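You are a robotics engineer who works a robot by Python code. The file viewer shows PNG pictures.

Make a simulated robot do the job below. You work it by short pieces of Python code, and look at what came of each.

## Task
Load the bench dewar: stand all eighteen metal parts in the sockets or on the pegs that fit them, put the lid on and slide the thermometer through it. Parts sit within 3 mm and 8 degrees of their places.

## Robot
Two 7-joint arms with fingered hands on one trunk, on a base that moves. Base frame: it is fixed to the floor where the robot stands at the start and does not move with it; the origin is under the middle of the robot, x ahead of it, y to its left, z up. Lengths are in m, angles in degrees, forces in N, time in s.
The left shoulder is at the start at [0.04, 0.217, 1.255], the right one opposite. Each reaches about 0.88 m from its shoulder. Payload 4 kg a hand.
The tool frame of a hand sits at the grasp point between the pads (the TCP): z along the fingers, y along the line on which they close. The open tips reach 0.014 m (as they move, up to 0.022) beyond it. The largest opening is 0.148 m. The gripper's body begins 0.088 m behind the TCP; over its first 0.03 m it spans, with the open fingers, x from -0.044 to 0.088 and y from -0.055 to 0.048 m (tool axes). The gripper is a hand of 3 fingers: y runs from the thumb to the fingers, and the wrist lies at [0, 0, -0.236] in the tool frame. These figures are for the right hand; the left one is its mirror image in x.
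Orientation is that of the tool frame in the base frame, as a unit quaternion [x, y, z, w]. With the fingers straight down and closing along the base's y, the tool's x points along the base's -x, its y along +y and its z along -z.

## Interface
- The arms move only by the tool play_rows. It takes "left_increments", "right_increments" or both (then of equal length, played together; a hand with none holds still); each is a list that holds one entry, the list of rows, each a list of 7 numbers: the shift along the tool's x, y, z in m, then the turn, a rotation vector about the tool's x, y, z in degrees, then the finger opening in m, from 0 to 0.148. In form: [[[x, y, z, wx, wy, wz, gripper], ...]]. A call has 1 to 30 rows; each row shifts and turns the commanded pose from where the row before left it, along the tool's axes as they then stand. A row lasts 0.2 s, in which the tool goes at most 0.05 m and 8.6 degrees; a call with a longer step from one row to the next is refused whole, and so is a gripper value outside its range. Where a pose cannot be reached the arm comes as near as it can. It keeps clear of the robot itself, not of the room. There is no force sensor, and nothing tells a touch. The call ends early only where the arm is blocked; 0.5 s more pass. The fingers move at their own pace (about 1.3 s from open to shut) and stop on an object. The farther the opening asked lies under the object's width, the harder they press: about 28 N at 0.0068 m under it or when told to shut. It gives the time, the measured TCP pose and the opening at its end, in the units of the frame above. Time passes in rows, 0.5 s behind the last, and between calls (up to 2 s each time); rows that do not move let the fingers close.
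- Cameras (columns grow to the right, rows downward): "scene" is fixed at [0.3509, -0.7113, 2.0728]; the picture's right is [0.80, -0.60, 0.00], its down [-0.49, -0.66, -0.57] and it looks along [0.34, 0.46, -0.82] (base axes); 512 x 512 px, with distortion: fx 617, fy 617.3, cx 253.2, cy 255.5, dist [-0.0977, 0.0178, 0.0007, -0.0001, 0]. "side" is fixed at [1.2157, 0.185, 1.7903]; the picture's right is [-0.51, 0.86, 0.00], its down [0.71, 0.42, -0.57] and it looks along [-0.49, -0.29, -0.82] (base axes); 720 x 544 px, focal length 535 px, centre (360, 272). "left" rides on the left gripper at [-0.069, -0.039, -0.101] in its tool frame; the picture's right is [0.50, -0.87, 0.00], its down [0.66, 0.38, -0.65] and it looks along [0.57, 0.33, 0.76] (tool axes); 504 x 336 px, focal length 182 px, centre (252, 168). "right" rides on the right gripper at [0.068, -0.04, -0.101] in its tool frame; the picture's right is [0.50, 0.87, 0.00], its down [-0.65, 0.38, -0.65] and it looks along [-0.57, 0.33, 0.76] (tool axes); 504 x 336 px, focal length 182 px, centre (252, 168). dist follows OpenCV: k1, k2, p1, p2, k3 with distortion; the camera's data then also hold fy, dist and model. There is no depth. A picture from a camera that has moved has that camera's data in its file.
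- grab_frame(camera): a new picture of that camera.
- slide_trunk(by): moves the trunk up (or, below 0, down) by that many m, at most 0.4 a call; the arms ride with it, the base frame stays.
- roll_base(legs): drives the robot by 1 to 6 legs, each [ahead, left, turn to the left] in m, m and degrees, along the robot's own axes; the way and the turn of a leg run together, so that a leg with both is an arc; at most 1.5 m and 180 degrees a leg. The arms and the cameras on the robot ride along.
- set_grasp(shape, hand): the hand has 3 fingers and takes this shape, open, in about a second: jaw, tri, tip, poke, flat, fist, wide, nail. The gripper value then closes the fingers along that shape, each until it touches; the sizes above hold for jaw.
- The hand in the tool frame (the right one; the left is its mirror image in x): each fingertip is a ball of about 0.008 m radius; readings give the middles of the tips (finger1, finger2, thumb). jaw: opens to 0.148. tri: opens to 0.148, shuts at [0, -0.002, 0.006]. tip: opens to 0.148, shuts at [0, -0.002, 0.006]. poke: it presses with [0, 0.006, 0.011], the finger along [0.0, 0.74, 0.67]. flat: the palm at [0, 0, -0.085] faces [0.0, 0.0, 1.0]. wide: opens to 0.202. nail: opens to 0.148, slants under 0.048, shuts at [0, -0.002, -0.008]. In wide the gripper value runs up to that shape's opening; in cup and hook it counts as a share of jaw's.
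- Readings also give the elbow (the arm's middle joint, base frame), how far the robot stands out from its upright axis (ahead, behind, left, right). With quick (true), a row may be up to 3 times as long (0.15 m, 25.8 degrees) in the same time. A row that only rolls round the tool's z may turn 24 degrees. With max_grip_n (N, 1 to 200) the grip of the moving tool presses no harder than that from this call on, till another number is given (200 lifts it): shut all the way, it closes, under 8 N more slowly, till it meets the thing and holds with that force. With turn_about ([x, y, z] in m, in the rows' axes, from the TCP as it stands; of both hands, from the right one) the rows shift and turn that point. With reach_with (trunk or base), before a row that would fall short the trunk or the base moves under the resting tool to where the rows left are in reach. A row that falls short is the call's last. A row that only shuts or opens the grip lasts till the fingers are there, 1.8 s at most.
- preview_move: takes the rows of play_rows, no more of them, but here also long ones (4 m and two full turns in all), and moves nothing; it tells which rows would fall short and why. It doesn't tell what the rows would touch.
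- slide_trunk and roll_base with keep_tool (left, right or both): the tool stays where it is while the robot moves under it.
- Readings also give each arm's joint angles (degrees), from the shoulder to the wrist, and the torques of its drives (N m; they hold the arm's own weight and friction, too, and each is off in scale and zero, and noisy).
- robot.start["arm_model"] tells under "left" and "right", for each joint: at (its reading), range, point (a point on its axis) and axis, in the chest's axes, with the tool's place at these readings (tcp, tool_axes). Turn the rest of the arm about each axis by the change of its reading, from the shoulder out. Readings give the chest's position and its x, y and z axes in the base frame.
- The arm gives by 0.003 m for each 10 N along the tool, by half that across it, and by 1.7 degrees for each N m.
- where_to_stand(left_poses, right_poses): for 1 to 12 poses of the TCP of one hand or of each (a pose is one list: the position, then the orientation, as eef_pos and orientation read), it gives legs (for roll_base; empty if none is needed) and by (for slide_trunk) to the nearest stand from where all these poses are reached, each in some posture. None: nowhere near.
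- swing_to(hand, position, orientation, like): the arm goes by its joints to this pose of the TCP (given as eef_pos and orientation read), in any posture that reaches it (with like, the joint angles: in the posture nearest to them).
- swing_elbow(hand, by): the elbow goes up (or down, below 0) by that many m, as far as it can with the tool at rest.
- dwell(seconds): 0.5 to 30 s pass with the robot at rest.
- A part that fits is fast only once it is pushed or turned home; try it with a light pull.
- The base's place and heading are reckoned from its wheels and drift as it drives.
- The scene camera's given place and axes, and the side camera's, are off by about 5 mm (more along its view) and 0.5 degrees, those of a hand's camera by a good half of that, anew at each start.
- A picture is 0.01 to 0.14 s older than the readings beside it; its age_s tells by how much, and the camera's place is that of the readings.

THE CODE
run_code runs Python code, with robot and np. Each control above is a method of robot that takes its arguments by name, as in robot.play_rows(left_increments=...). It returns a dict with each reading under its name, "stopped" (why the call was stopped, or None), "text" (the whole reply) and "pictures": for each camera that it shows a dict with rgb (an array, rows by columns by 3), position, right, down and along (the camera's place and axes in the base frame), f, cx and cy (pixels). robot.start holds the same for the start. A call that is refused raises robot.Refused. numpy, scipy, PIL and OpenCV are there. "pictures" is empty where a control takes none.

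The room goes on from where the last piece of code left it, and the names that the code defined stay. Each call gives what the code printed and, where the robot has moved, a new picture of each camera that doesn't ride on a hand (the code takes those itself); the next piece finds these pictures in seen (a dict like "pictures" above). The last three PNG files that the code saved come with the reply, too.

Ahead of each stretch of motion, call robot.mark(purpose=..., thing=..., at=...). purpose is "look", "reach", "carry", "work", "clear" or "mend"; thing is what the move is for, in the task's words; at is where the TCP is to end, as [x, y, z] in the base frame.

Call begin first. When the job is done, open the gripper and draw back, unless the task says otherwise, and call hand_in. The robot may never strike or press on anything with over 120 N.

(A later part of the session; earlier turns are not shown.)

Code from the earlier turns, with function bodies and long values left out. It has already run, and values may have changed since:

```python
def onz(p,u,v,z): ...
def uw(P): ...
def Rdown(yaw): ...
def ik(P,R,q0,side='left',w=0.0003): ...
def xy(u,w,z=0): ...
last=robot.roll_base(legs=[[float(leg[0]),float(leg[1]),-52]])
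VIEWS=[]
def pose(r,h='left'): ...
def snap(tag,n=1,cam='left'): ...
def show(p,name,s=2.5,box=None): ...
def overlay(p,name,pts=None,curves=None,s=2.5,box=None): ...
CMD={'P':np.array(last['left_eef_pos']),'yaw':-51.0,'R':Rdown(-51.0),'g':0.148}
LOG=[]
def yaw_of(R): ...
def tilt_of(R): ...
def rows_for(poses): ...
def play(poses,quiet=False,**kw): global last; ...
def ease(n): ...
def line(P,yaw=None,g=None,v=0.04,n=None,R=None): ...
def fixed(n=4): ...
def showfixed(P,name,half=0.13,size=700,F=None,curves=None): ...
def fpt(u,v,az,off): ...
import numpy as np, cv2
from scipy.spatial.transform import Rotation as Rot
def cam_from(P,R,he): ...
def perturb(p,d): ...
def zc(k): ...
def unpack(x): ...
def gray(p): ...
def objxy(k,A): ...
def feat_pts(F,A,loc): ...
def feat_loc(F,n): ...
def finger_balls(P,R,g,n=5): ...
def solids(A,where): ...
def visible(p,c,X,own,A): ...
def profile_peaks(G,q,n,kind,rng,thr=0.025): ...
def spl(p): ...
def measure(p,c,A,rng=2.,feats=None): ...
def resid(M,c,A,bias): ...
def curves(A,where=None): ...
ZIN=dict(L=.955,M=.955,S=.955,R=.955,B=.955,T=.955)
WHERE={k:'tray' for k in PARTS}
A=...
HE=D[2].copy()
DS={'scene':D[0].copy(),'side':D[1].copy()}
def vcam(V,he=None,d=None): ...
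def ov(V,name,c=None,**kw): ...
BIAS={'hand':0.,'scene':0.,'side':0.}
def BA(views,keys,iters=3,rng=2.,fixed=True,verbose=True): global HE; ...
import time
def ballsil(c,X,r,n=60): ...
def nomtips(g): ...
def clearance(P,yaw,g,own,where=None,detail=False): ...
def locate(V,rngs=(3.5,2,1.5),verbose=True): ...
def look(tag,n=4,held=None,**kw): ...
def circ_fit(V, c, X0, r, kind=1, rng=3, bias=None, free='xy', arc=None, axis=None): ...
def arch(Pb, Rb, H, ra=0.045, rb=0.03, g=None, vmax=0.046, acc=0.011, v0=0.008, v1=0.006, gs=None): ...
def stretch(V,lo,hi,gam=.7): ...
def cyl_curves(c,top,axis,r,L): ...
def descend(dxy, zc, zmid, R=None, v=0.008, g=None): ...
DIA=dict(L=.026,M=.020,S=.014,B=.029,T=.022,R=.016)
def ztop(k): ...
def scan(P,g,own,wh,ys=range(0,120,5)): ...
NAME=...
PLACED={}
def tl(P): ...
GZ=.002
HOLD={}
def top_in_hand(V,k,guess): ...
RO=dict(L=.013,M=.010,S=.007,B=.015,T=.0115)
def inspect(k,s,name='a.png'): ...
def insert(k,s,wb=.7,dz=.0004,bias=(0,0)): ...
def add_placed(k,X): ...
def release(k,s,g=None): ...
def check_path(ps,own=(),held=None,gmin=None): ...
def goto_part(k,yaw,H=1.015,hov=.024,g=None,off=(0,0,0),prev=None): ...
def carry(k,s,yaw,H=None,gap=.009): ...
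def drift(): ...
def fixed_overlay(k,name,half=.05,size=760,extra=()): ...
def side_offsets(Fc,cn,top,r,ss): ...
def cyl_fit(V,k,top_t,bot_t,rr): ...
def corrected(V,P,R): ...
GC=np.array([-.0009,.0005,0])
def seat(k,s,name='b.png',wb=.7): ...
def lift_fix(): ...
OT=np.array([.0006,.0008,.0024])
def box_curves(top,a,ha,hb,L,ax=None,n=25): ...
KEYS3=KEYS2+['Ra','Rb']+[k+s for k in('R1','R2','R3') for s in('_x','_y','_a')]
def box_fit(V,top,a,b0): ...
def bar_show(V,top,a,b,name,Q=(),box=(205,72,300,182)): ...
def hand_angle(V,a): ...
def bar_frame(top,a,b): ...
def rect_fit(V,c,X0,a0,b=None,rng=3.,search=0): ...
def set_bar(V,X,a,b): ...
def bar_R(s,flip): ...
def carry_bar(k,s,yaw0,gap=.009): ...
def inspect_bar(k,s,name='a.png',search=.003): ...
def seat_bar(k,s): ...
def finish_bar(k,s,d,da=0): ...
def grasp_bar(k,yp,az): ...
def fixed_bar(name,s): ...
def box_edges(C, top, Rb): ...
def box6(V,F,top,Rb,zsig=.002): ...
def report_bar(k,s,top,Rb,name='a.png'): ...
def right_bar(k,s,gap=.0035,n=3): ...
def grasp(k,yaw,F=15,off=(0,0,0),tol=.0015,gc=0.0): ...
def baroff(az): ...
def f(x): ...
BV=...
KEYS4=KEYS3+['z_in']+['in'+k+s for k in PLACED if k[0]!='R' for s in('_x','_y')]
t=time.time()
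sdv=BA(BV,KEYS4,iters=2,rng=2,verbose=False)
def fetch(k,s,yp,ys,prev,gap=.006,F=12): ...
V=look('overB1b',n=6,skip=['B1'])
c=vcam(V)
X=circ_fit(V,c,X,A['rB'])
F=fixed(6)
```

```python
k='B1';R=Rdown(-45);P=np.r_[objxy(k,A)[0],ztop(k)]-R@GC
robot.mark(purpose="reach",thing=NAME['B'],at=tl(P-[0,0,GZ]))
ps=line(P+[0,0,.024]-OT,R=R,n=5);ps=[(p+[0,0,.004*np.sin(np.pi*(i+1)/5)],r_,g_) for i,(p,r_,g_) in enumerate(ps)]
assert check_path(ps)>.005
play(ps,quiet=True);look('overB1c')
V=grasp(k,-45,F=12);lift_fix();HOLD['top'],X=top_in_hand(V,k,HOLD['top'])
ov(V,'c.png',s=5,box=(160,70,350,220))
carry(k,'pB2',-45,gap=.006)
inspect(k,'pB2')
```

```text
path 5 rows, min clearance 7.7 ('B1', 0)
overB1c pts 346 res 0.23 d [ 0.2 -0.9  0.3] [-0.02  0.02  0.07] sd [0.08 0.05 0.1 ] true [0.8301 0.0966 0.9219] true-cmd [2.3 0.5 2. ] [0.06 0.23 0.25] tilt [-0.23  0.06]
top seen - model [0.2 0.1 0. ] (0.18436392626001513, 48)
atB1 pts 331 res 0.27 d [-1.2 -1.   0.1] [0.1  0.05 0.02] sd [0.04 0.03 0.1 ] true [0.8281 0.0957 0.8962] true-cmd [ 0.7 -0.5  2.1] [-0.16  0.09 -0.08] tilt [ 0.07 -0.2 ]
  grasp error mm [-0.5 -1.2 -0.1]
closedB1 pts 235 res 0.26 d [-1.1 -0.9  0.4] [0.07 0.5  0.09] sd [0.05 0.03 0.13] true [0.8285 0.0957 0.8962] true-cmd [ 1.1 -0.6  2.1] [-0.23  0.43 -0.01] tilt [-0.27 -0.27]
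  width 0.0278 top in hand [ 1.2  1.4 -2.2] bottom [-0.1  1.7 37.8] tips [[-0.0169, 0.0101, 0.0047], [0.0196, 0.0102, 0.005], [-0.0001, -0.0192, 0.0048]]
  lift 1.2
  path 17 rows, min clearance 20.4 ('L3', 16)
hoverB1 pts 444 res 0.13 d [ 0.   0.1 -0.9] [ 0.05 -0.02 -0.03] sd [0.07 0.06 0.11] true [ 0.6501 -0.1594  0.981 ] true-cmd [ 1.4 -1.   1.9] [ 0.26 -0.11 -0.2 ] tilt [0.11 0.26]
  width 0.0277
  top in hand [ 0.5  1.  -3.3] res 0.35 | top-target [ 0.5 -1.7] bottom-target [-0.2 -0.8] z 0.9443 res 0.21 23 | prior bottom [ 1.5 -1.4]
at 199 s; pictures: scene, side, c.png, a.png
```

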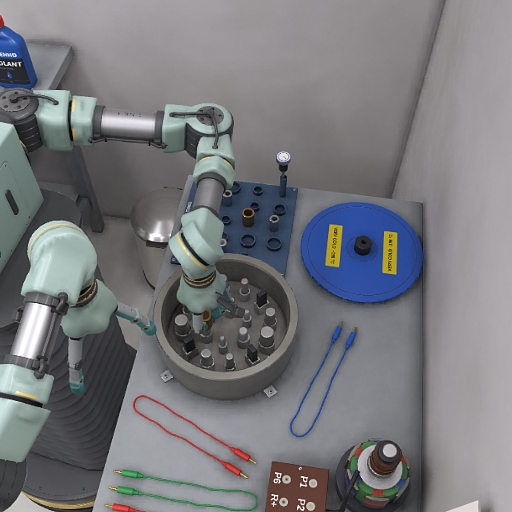

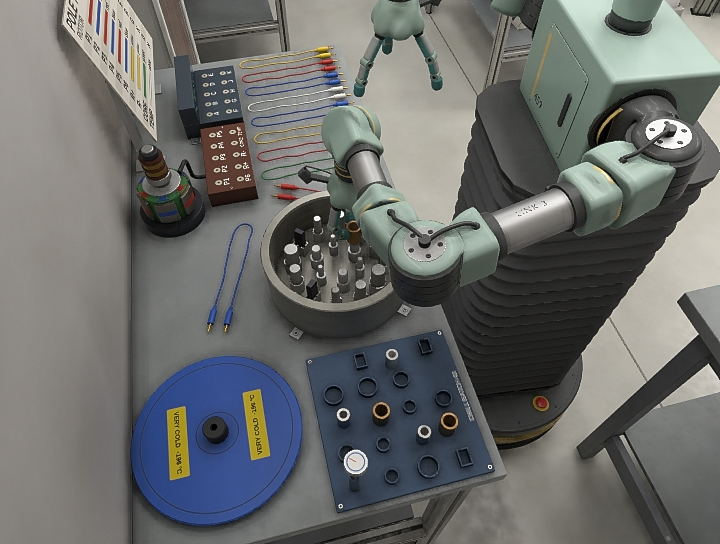

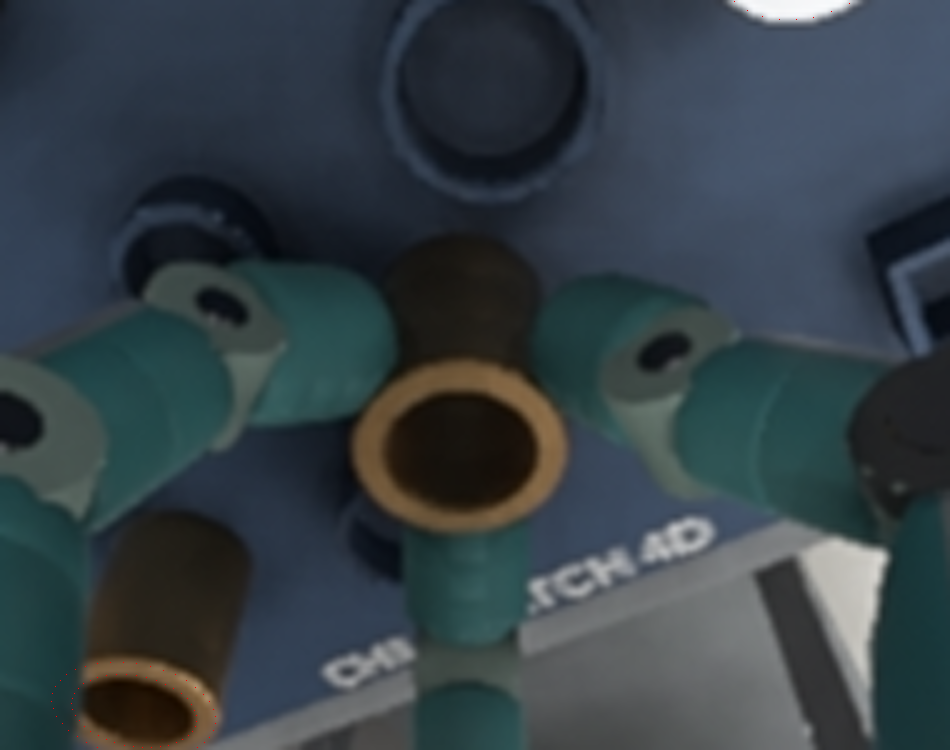

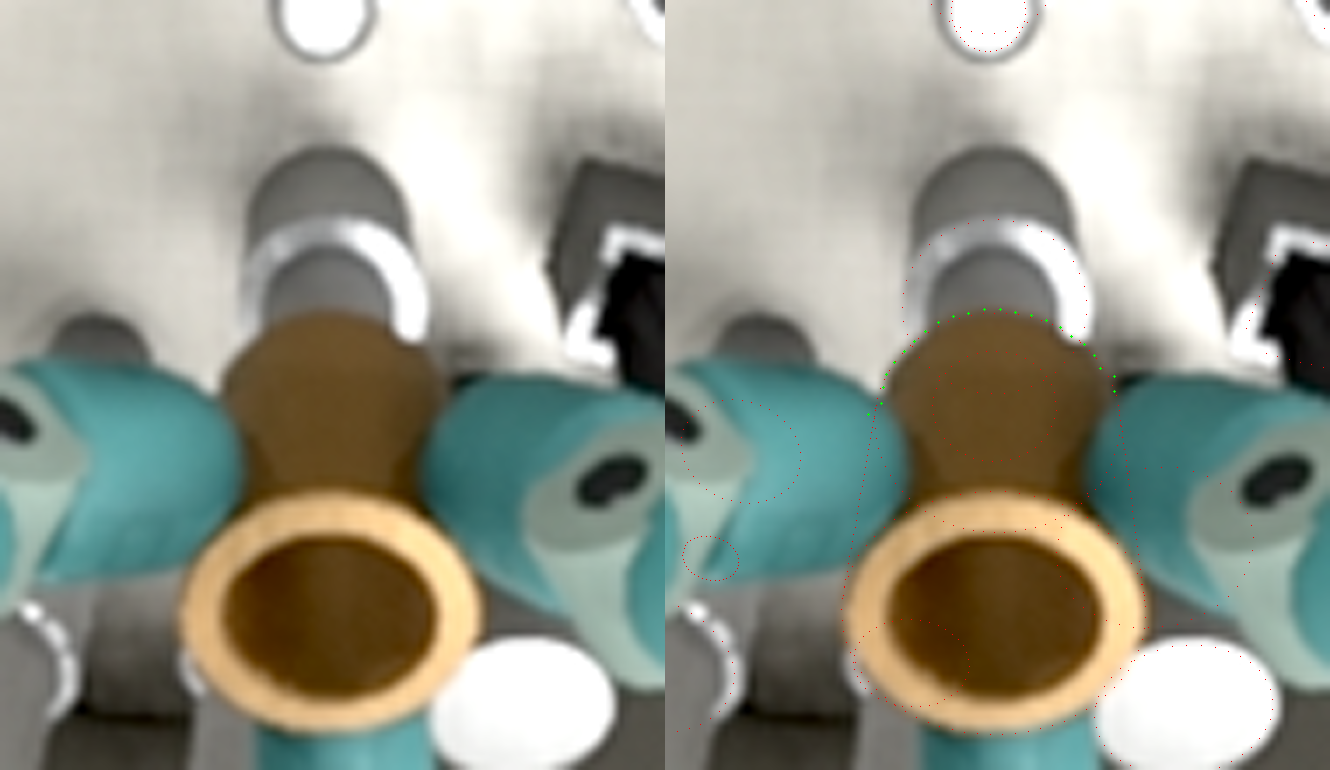

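```python
OD=np.array([.0009,.0005,.0024]);ZIN.update(B=.9503,T=.9503);GC=np.array([-.0002,.0007,0])
seat('B1','pB2',wb=.6)
fetch('B3','pB3',-35,-45,'B1')
```

```text
inB1 pts 400 res 0.15 d [-0.2  0.4  1.7] [ 0.02  0.02 -0.03] sd [0.05 0.04 0.07] true [ 0.6503 -0.1577  0.9484] true-cmd [1.4 0.4 2.9] [ 0.23 -0.06 -0.21] tilt [0.06 0.23]
  corr [0.2 0.2] top-target [ 0.6 -0.2] z 0.9517 moved in hand 0.1 res 0.25 width 0.0277
relB1 pts 397 res 0.16 d [1.1 1.8 0.1] [ 0.06  0.03 -0.03] sd [0.05 0.04 0.07] true [ 0.6504 -0.1576  0.9478] true-cmd [1.5 0.6 2.3] [ 0.27 -0.05 -0.21] tilt [0.05 0.27]
RELEASED B1 top off mm [0.2 0.5] res 0.13 free z 0.9499 grip 0.036
  path 17 rows, min clearance 4.5 ('L3', 0)
overB3 pts 234 res 0.18 d [ 0.  -0.  -0.7] [ 0.02 -0.04 -0.12] sd [0.08 0.05 0.13] true [0.9165 0.06   0.9206] true-cmd [ 2.1 -0.3  0.7] [-0.06  0.46 -0.14] tilt [-0.46 -0.06]
top seen - model [ 0. -0.  0.] (0.1845576100740789, 48)
atB3 pts 258 res 0.25 d [ 1.2 -0.8  1.3] [-0.06 -0.01  0.  ] sd [0.04 0.04 0.1 ] true [0.9155 0.0607 0.8965] true-cmd [1.6 0.1 2. ] [ 0.08  0.14 -0.26] tilt [0.19 0.12]
  grasp error mm [ 0.5 -0.3  0.2]
closedB3 pts 198 res 0.27 d [ 1.2 -0.8  1.3] [-0.    0.02  0.04] sd [0.04 0.05 0.12] true [0.9156 0.0608 0.8961] true-cmd [1.8 0.2 1.5] [ 0.14  0.16 -0.23] tilt [0.16 0.18]
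  width 0.0269 top in hand [ 0.4  0.3 -2.3] bottom [ 0.4  0.3 37.7] tips [[-0.0176, 0.0094, 0.005], [0.0182, 0.0099, 0.0045], [-0.0003, -0.0202, 0.0053]]
  lift 1.1
  path 17 rows, min clearance 20.3 ('L1', 16)
hoverB3 pts 352 res 0.18 d [ 0.2  0.5 -0.7] [ 0.09 -0.16  0.01] sd [0.08 0.07 0.12] true [ 0.7065 -0.2122  0.9796] true-cmd [0.9 1.1 0.8] [ 0.23 -0.1  -0.02] tilt [0.1  0.23]
  width 0.0274
  top in hand [-0.3  1.  -3.3] res 0.31 | top-target [0.9 0.9] bottom-target [0. 1.] z 0.943 res 0.3 25 | prior bottom [-0.   1.2]
at 214 s; pictures: scene, side, b.png, a.png
```

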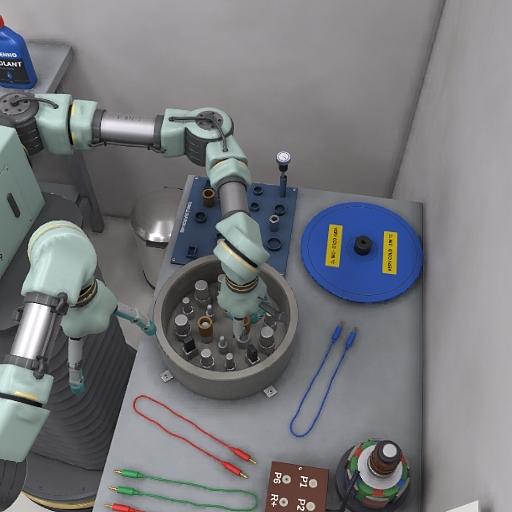

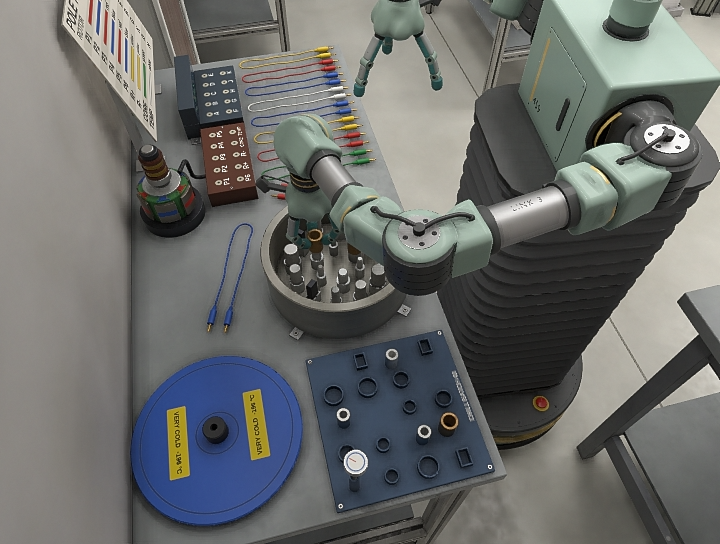

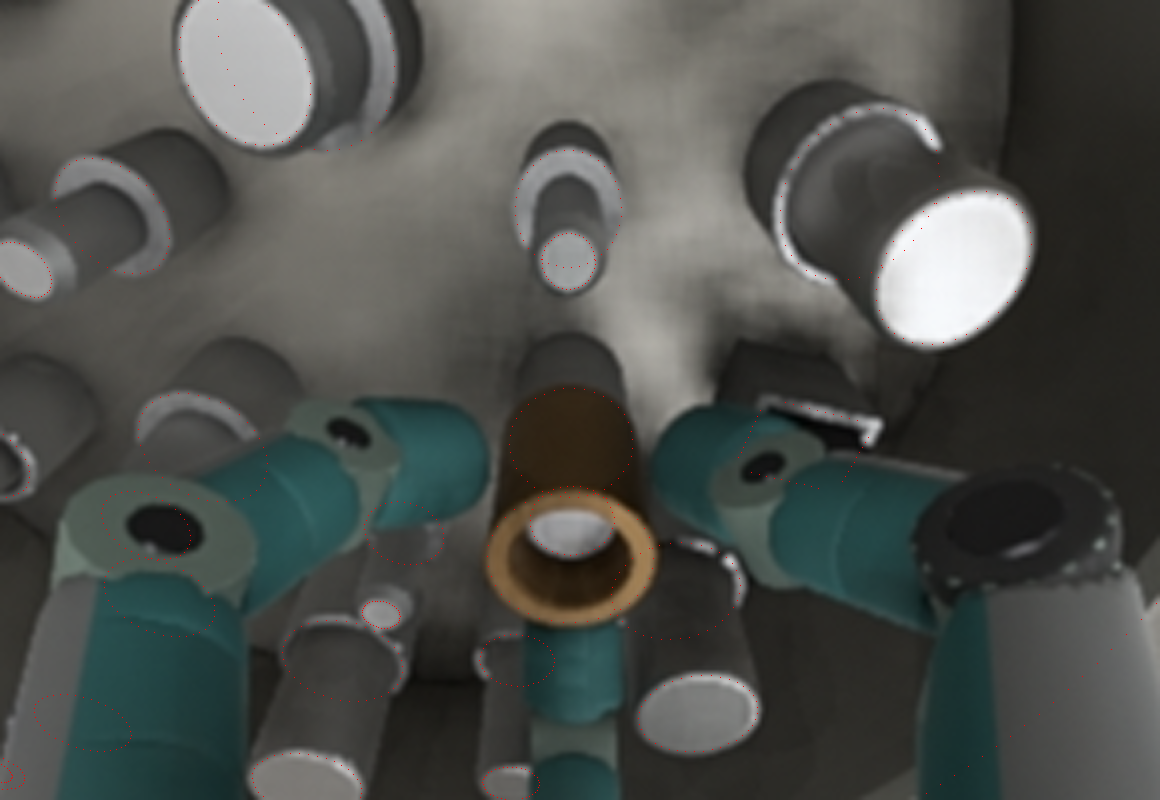

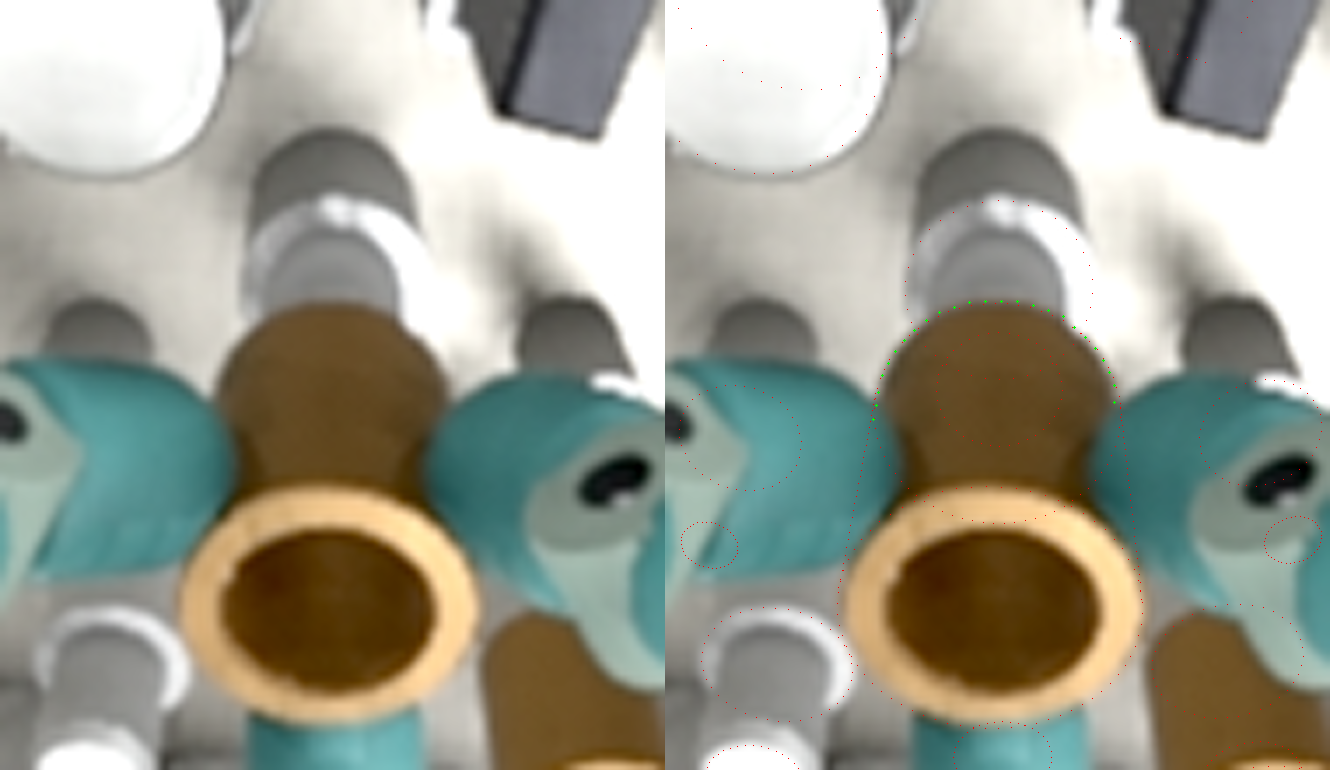

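```python
def seat(k,s,name='b.png',wb=.6):
    V=VIEWS[-1];ok=insert(k,s,wb=wb,bias=drift(),dz=.0001+.7*((V['Pt']-V['cmdP'])[2]-OD[2]))
    if ok:release(k,s,g=DIA[k[0]]+.0048)
    ov(VIEWS[-1],name,s=4,box=(110,20,400,220));assert ok,'not seated'
seat('B3','pB3')
print([(y,round(d*1e3),w) for y,d,w in scan(np.r_[objxy('B2',A)[0],.896],.041,['B2'],WHERE,ys=range(-70,0,10))])
fetch('B2','pB1',-45,-42,'B3')
```

```text
inB3 pts 361 res 0.18 d [-0.2 -0.3 -0.7] [ 0.01 -0.21 -0.02] sd [0.06 0.05 0.08] true [ 0.7063 -0.213   0.9479] true-cmd [1.1 1.  2.8] [ 0.2  -0.04 -0.04] tilt [0.04 0.2 ]
  corr [-0.4 -0.6] top-target [0.5 0.2] z 0.9512 moved in hand 0.2 res 0.32 width 0.0275
relB3 pts 357 res 0.18 d [-0.1 -0.2 -0.6] [ 0.   -0.22  0.02] sd [0.06 0.05 0.08] true [ 0.7065 -0.2127  0.9475] true-cmd [1.2 1.3 2.4] [ 0.19 -0.05 -0.  ] tilt [0.05 0.19]
RELEASED B3 top off mm [-0.1  0.3] res 0.19 free z 0.9496 grip 0.0341
[(-70, -9, 'T2'), (-60, -8, 'T2'), (-50, -5, 'T2'), (-40, 1, 'T2'), (-30, 7, 'T2'), (-20, 14, 'T2'), (-10, 19, 'T2')]
  path 18 rows, min clearance 4.1 ('L1', 0)
overB2 pts 172 res 0.17 d [ 0.3  1.  -0.8] [-0.02  0.01  0.26] sd [0.09 0.14 0.26] true [0.873  0.1691 0.9215] true-cmd [3.1 0.2 1.6] [0.18 0.18 0.24] tilt [-0.18  0.18]
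top seen - model [ 0.1 -0.1  0. ] (0.16516662363554965, 48)
atB2 pts 133 res 0.27 d [-1.   2.5 -2. ] [0.04 0.02 1.7 ] sd [0.07 0.12 0.2 ] true [0.8702 0.1706 0.893 ] true-cmd [ 1.1  1.7 -1.2] [0.2  0.25 1.94] tilt [-0.13  0.08]
  grasp error mm [-0.4  1.1 -3.3]
Traceback (most recent call last):
  File "code61", line 8, in <module>
    fetch('B2','pB1',-45,-42,'B3')
    ~~~~~^^^^^^^^^^^^^^^^^^^^^^^^^
  File "code56", line 11, in fetch
    V=grasp(k,yp,F=F);lift_fix();HOLD['top'],X=top_in_hand(V,k,HOLD['top'])
  File "code51", line 14, in grasp
    assert np.linalg.norm(e)<.0028
           ^^^^^^^^^^^^^^^^^^^^^^^
AssertionError
at 223 s; pictures: scene, side, b.png
```

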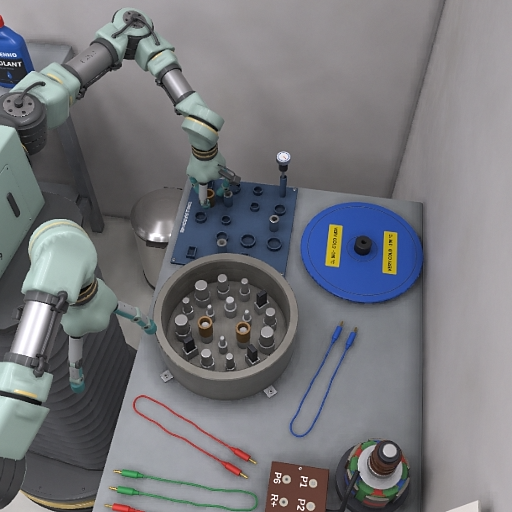

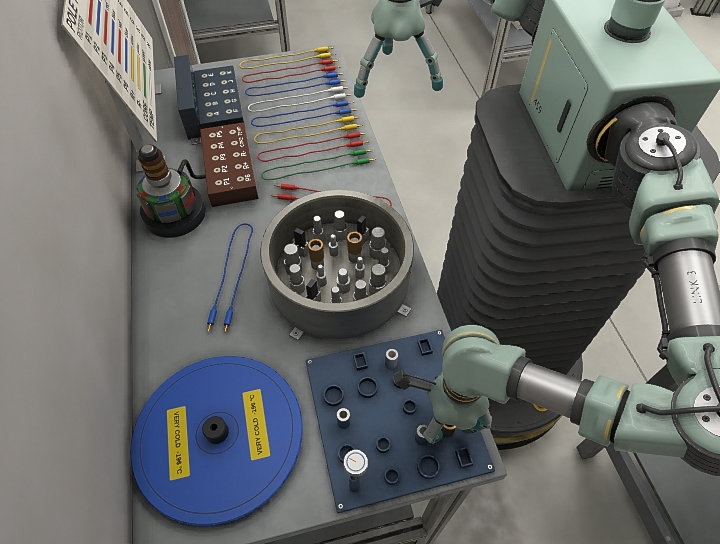

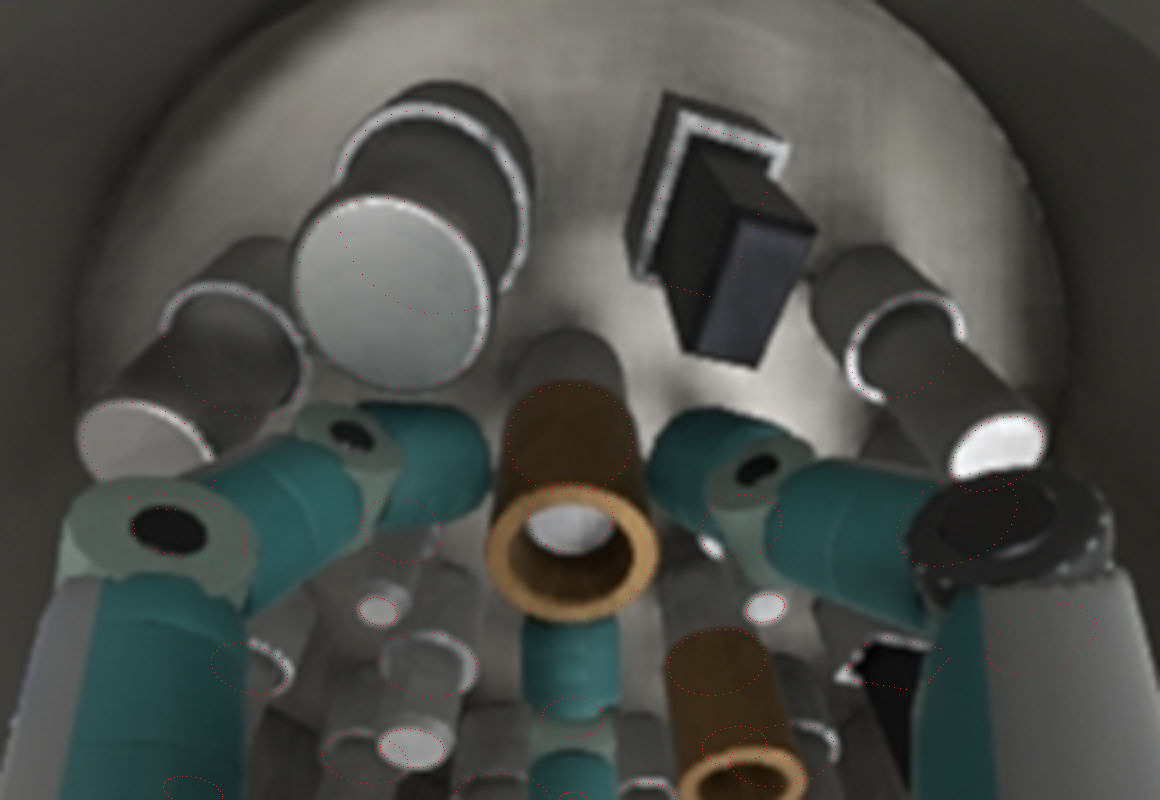

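```python
V=look('atB2b',n=8,skip=['T2']);ov(V,'a.png',s=4,box=(60,0,420,220));c=vcam(V)
print(last['left_eef_pos'],CMD['P'],last['left_fingertips'])
print('T2',circ_fit(V,c,np.r_[objxy('T2',A)[0],A['z_bush']],A['rT'],rng=5),objxy('T2',A)[0])
F=showfixed(np.array([.89,.155,.90]),'b.png',half=.06)
```

```text
atB2b pts 75 res 0.16 d [-0.6  1.2 -0.2] [-0.03 -0.01  0.  ] sd [0.11 0.32 0.45] true [0.8706 0.1693 0.8948] true-cmd [1.5 0.4 0.6] [0.14 0.22 0.24] tilt [-0.1   0.02]
[0.8712, 0.1681, 0.895] [0.86909034 0.16893672 0.89420739] [[-0.0248, 0.0147, 0.0055], [0.0255, 0.0141, 0.0053], [0.0002, -0.0292, 0.0066]]
T2 (array([0.90946579, 0.13996522, 0.89831758]), 0.18310202989723398, 40) [0.90952939 0.14187813]
at 223 s; pictures: a.png, b.png
```

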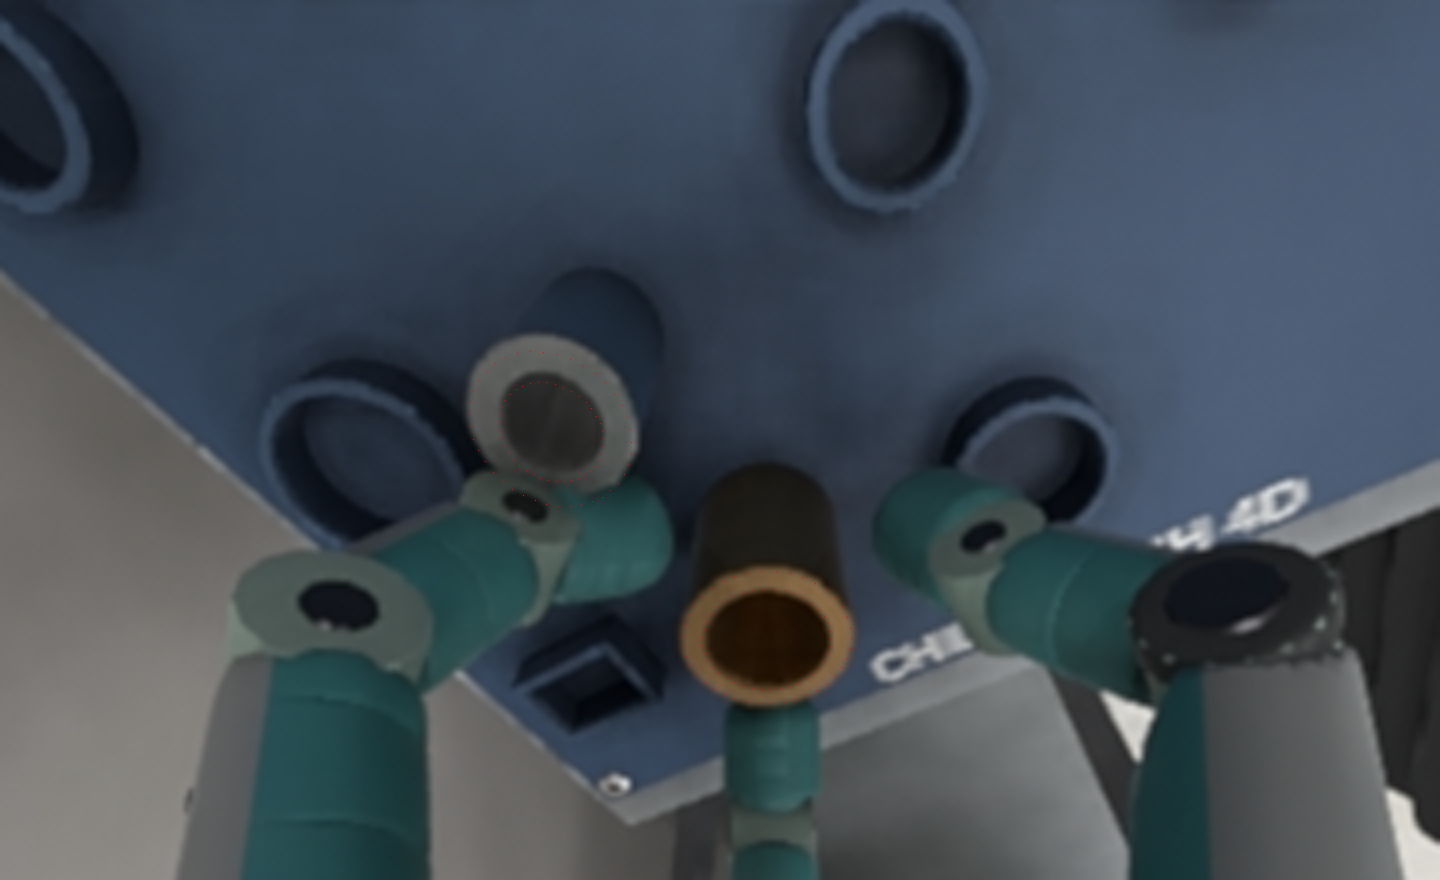

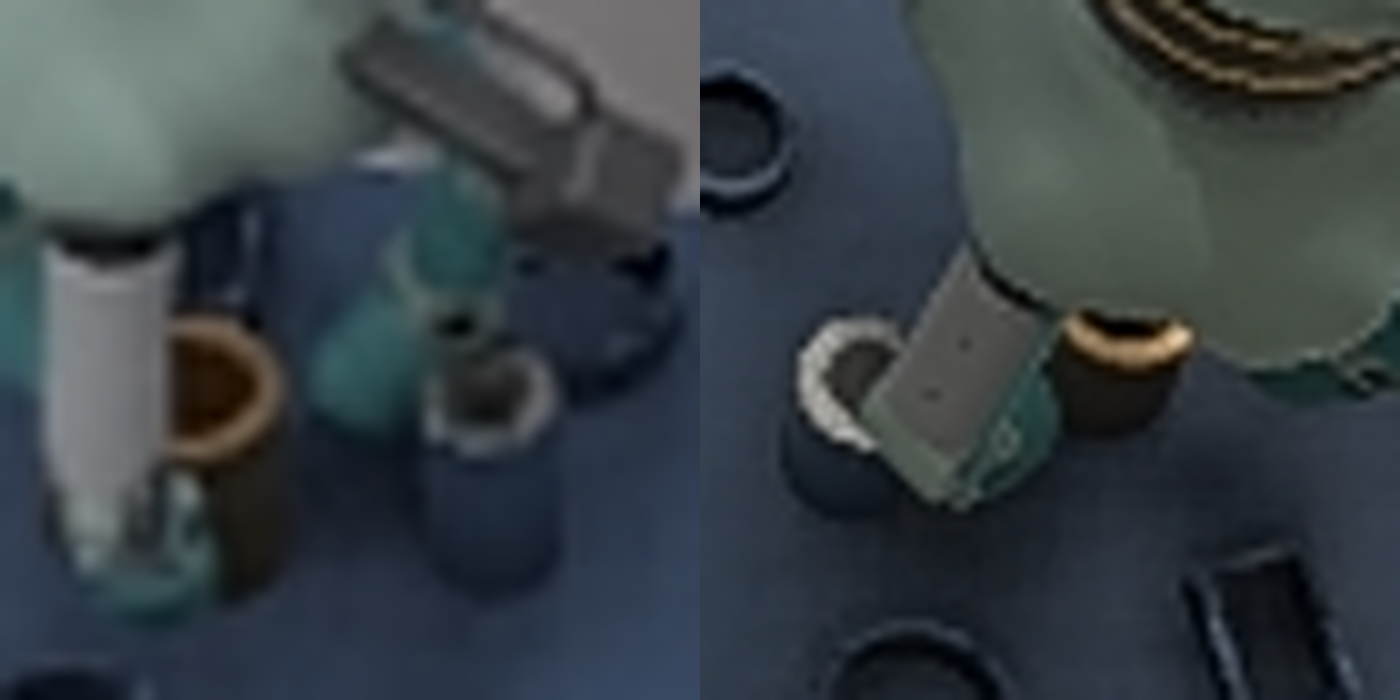

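```python
k='B2';top=np.r_[objxy(k,A)[0],ztop(k)]
play([(CMD['P'],CMD['R'],0.)],quiet=True,max_grip_n=12)
WHERE[k]='hand';Vp=VIEWS[-1];V=look('closed'+k,n=6,held=(.015,.04),skip=['T2'])
V['d']=np.r_[Vp['Pt']-[0,0,.0003]-V['P'],Rot.from_matrix(Vp['Rt']@V['R'].T).as_rotvec()];V['Pt']=V['P']+V['d'][:3];V['Rt']=Vp['Rt']
HOLD.clear();HOLD.update(k=k,bot0=V['Rt'].T@(top-[0,0,.04]-V['Pt']),top=V['Rt'].T@(top-V['Pt']));lift_fix()
HOLD['top'],X=top_in_hand(V,k,HOLD['top']);print(last['left_grip_width'],HOLD,X[1:])
A['T2_y']-=.0015
R=Rdown(-42);L=.04
mid=.5*(HOLD['top']+HOLD['bot0']);P=np.r_[objxy('pB1',A)[0]-(R@mid)[:2],A['z_peg']+.006+L+HOLD['top'][2]]
ps=arch(P-OD,R,A['z_rim']+L+.028,ra=.035,rb=.028);assert check_path(ps,[k,'pB1'],held=k)>0
robot.mark(purpose="carry",thing=NAME['B'],at=tl(np.r_[P[:2],.948]))
play(ps,quiet=True);V=look('hover'+k,n=8,held=(.015,L));print(last['left_grip_width'])
inspect(k,'pB1')
def refind(keys=('T1','T2','T3')):
    F=fixed(6)
    for k in keys:
        if WHERE[k]!='tray':continue
        X0=np.r_[objxy(k,A)[0],A['z_bush']];rs=[circ_fit(F[cn],perturb(F[cn],DS[cn]),X0,A['r'+k[0]],bias=BIAS[cn],rng=2) for cn in F]
        print(k,[(((r[0]-X0)*1e3).round(1),round(r[1],2),r[2]) for r in rs]);yield k,rs
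RF=dict(refind())
```

```text
closedB2 pts 0 res None d [0. 0. 0.] [0. 0. 0.] sd [1. 1. 1.] true [0.87   0.1687 0.8937] true-cmd [ 0.9 -0.2 -0.5] [0.17 0.23 0.24] tilt [-0.11  0.04]
  lift 0.0
0.0239 {'k': 'B2', 'bot0': array([4.41452720e-05, 8.86354665e-04, 3.61955388e-02]), 'top': array([ 0.0001164 ,  0.00180189, -0.00380531])} (0.12958657429355838, 48)
  path 17 rows, min clearance 1.9 ('T2', 0)
hoverB2 pts 338 res 0.17 d [ 0.1 -1.2  0.3] [-0.01 -0.14  0.  ] sd [0.09 0.09 0.09] true [ 0.726  -0.1371  0.98  ] true-cmd [1.  0.1 1.6] [-0.12 -0.1   0.06] tilt [ 0.1  -0.12]
0.0241
  top in hand [ 0.3  1.9 -3.8] res 0.23 | top-target [0.2 0.2] bottom-target [0.4 0.5] z 0.9438 res 0.37 23 | prior bottom [-0.1 -0.8]
T1 [(array([7.9, 5.7, 0. ]), 0.07, 8), (array([0.1, 0. , 0. ]), 0.09, 48)]
T2 [(array([0.8, 4.2, 0. ]), 0.18, 27), (array([ 0.4, -0.1,  0. ]), 0.17, 48)]
T3 [(array([0.1, 0.3, 0. ]), 0.14, 48), (array([0., 0., 0.]), 0.11, 48)]
at 229 s; pictures: scene, side, a.png
```

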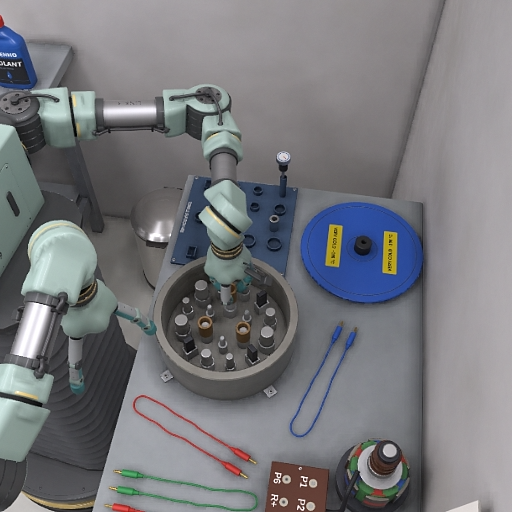

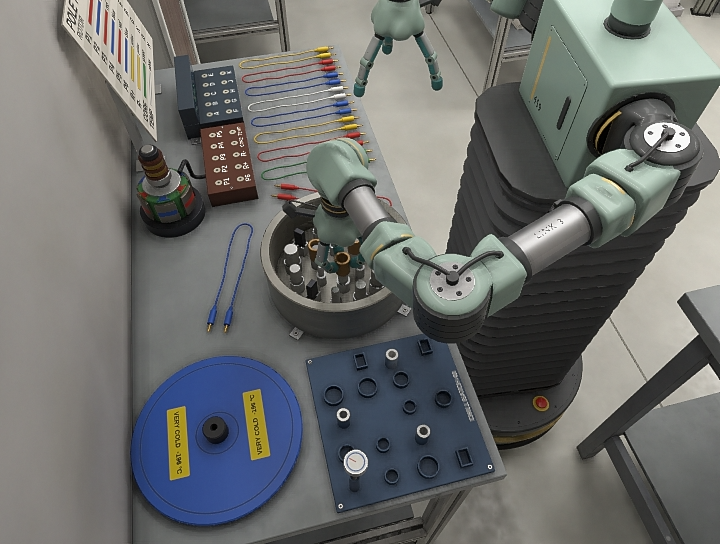

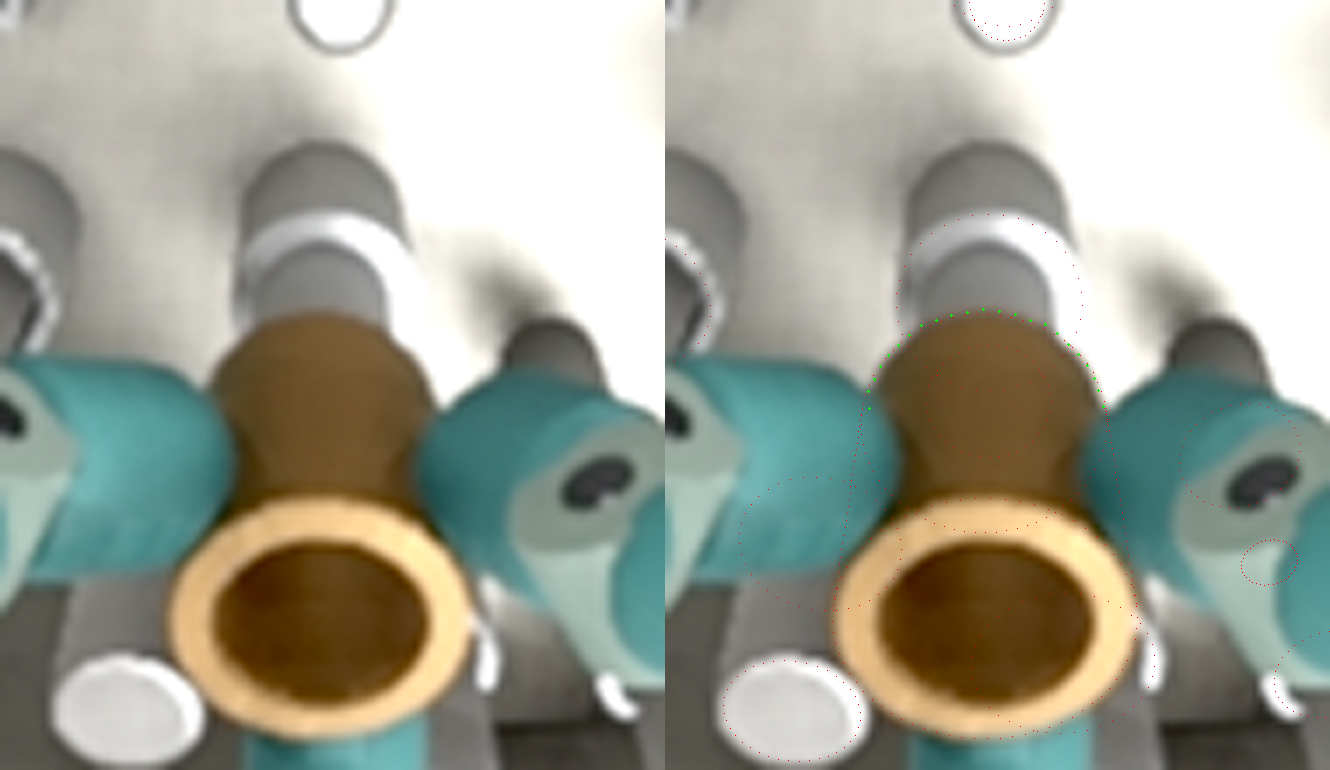

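```python
A['T2_x']+=.0004;A['T2_y']-=.0001
def fetch(k,s,yp,ys,prev,gap=.006,F=12):
    c1=clearance(np.r_[objxy(k,A)[0],ztop(k)-.003],yp,DIA[k[0]]+.011,[k]);c2=clearance(np.r_[objxy(s,A)[0],.9475],ys,DIA[k[0]]+.005,[k,s]);print('clearances',c1,c2)
    assert c1[0]>.006 and c2[0]>.003
    goto_part(k,yp,prev=prev)
    V=grasp(k,yp,F=F);lift_fix();HOLD['top'],X=top_in_hand(V,k,HOLD['top'])
    carry(k,s,ys,gap=gap)
    inspect(k,s)
seat('B2','pB1')
fetch('T2','pT2',5,14,'B2',F=10)
```

```text
inB2 pts 307 res 0.2 d [-0.1  0.7 -1. ] [-0.01 -0.17 -0.07] sd [0.06 0.04 0.07] true [ 0.7263 -0.1374  0.9475] true-cmd [1.6 0.5 3.1] [-0.07 -0.02  0.1 ] tilt [ 0.02 -0.07]
  corr [-0.3 -0.6] top-target [0.4 0. ] z 0.9513 moved in hand 0.2 res 0.16 width 0.024
relB2 pts 310 res 0.19 d [ 0.   0.7 -1. ] [-0.04 -0.19  0.18] sd [0.06 0.04 0.07] true [ 0.7263 -0.1375  0.9478] true-cmd [1.6 0.4 3.3] [-0.11 -0.04  0.09] tilt [ 0.04 -0.11]
RELEASED B2 top off mm [ 0.4 -0.2] res 0.13 free z 0.9501 grip 0.0333
clearances (np.float64(0.0218044346975866), 'thermo') (np.float64(0.009226094254640162), 'M2')
  path 17 rows, min clearance 10.3 ('L2', 0)
overT2 pts 96 res 0.17 d [-0.1 -0.9  0.9] [-0.05  0.02 -0.09] sd [0.24 0.18 0.46] true [0.9113 0.1395 0.923 ] true-cmd [2.2 0.7 3.1] [ 0.18 -0.09 -0.16] tilt [0.09 0.18]
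top seen - model [ 0.1 -0.   0. ] (0.1526354850466628, 47)
atT2 pts 110 res 0.18 d [ 1.8  0.5 -0.1] [-0.   -0.03 -0.13] sd [0.24 0.13 0.35] true [0.9106 0.139  0.8967] true-cmd [1.9 0.2 3.1] [ 0.36 -0.19 -0.31] tilt [0.13 0.23]
  grasp error mm [ 0.8 -0.5  0.4]
closedT2 pts 60 res 0.31 d [ 0.2 -0.  -0.9] [ 0.04 -0.07  0.01] sd [0.83 0.53 0.72] true [0.9091 0.1386 0.8955] true-cmd [ 0.4 -0.2  1.9] [ 0.4  -0.12 -0.17] tilt [0.06 0.27]
  width 0.0199 top in hand [-0.3  1.3 -2.8] bottom [-1.   1.4 37.2] tips [[-0.0153, 0.0093, 0.0046], [0.0154, 0.009, 0.0059], [-0.0007, -0.0161, 0.0053]]
  lift 0.7
  path 19 rows, min clearance 21.0 ('held-B3', 17)
hoverT2 pts 372 res 0.16 d [-0.   0.5  0.2] [-0.22  0.06 -0.16] sd [0.09 0.1  0.11] true [ 0.663  -0.2032  0.9804] true-cmd [ 2.4 -0.3  1.7] [ 0.02 -0.02 -0.03] tilt [0.02 0.02]
  width 0.0198
  top in hand [-0.9  0.9 -3.5] res 0.16 | top-target [ 1.5 -1.1] bottom-target [-0.  -0.8] z 0.9439 res 0.3 24 | prior bottom [ 1.5 -0.6]
at 244 s; pictures: scene, side, b.png, a.png
```

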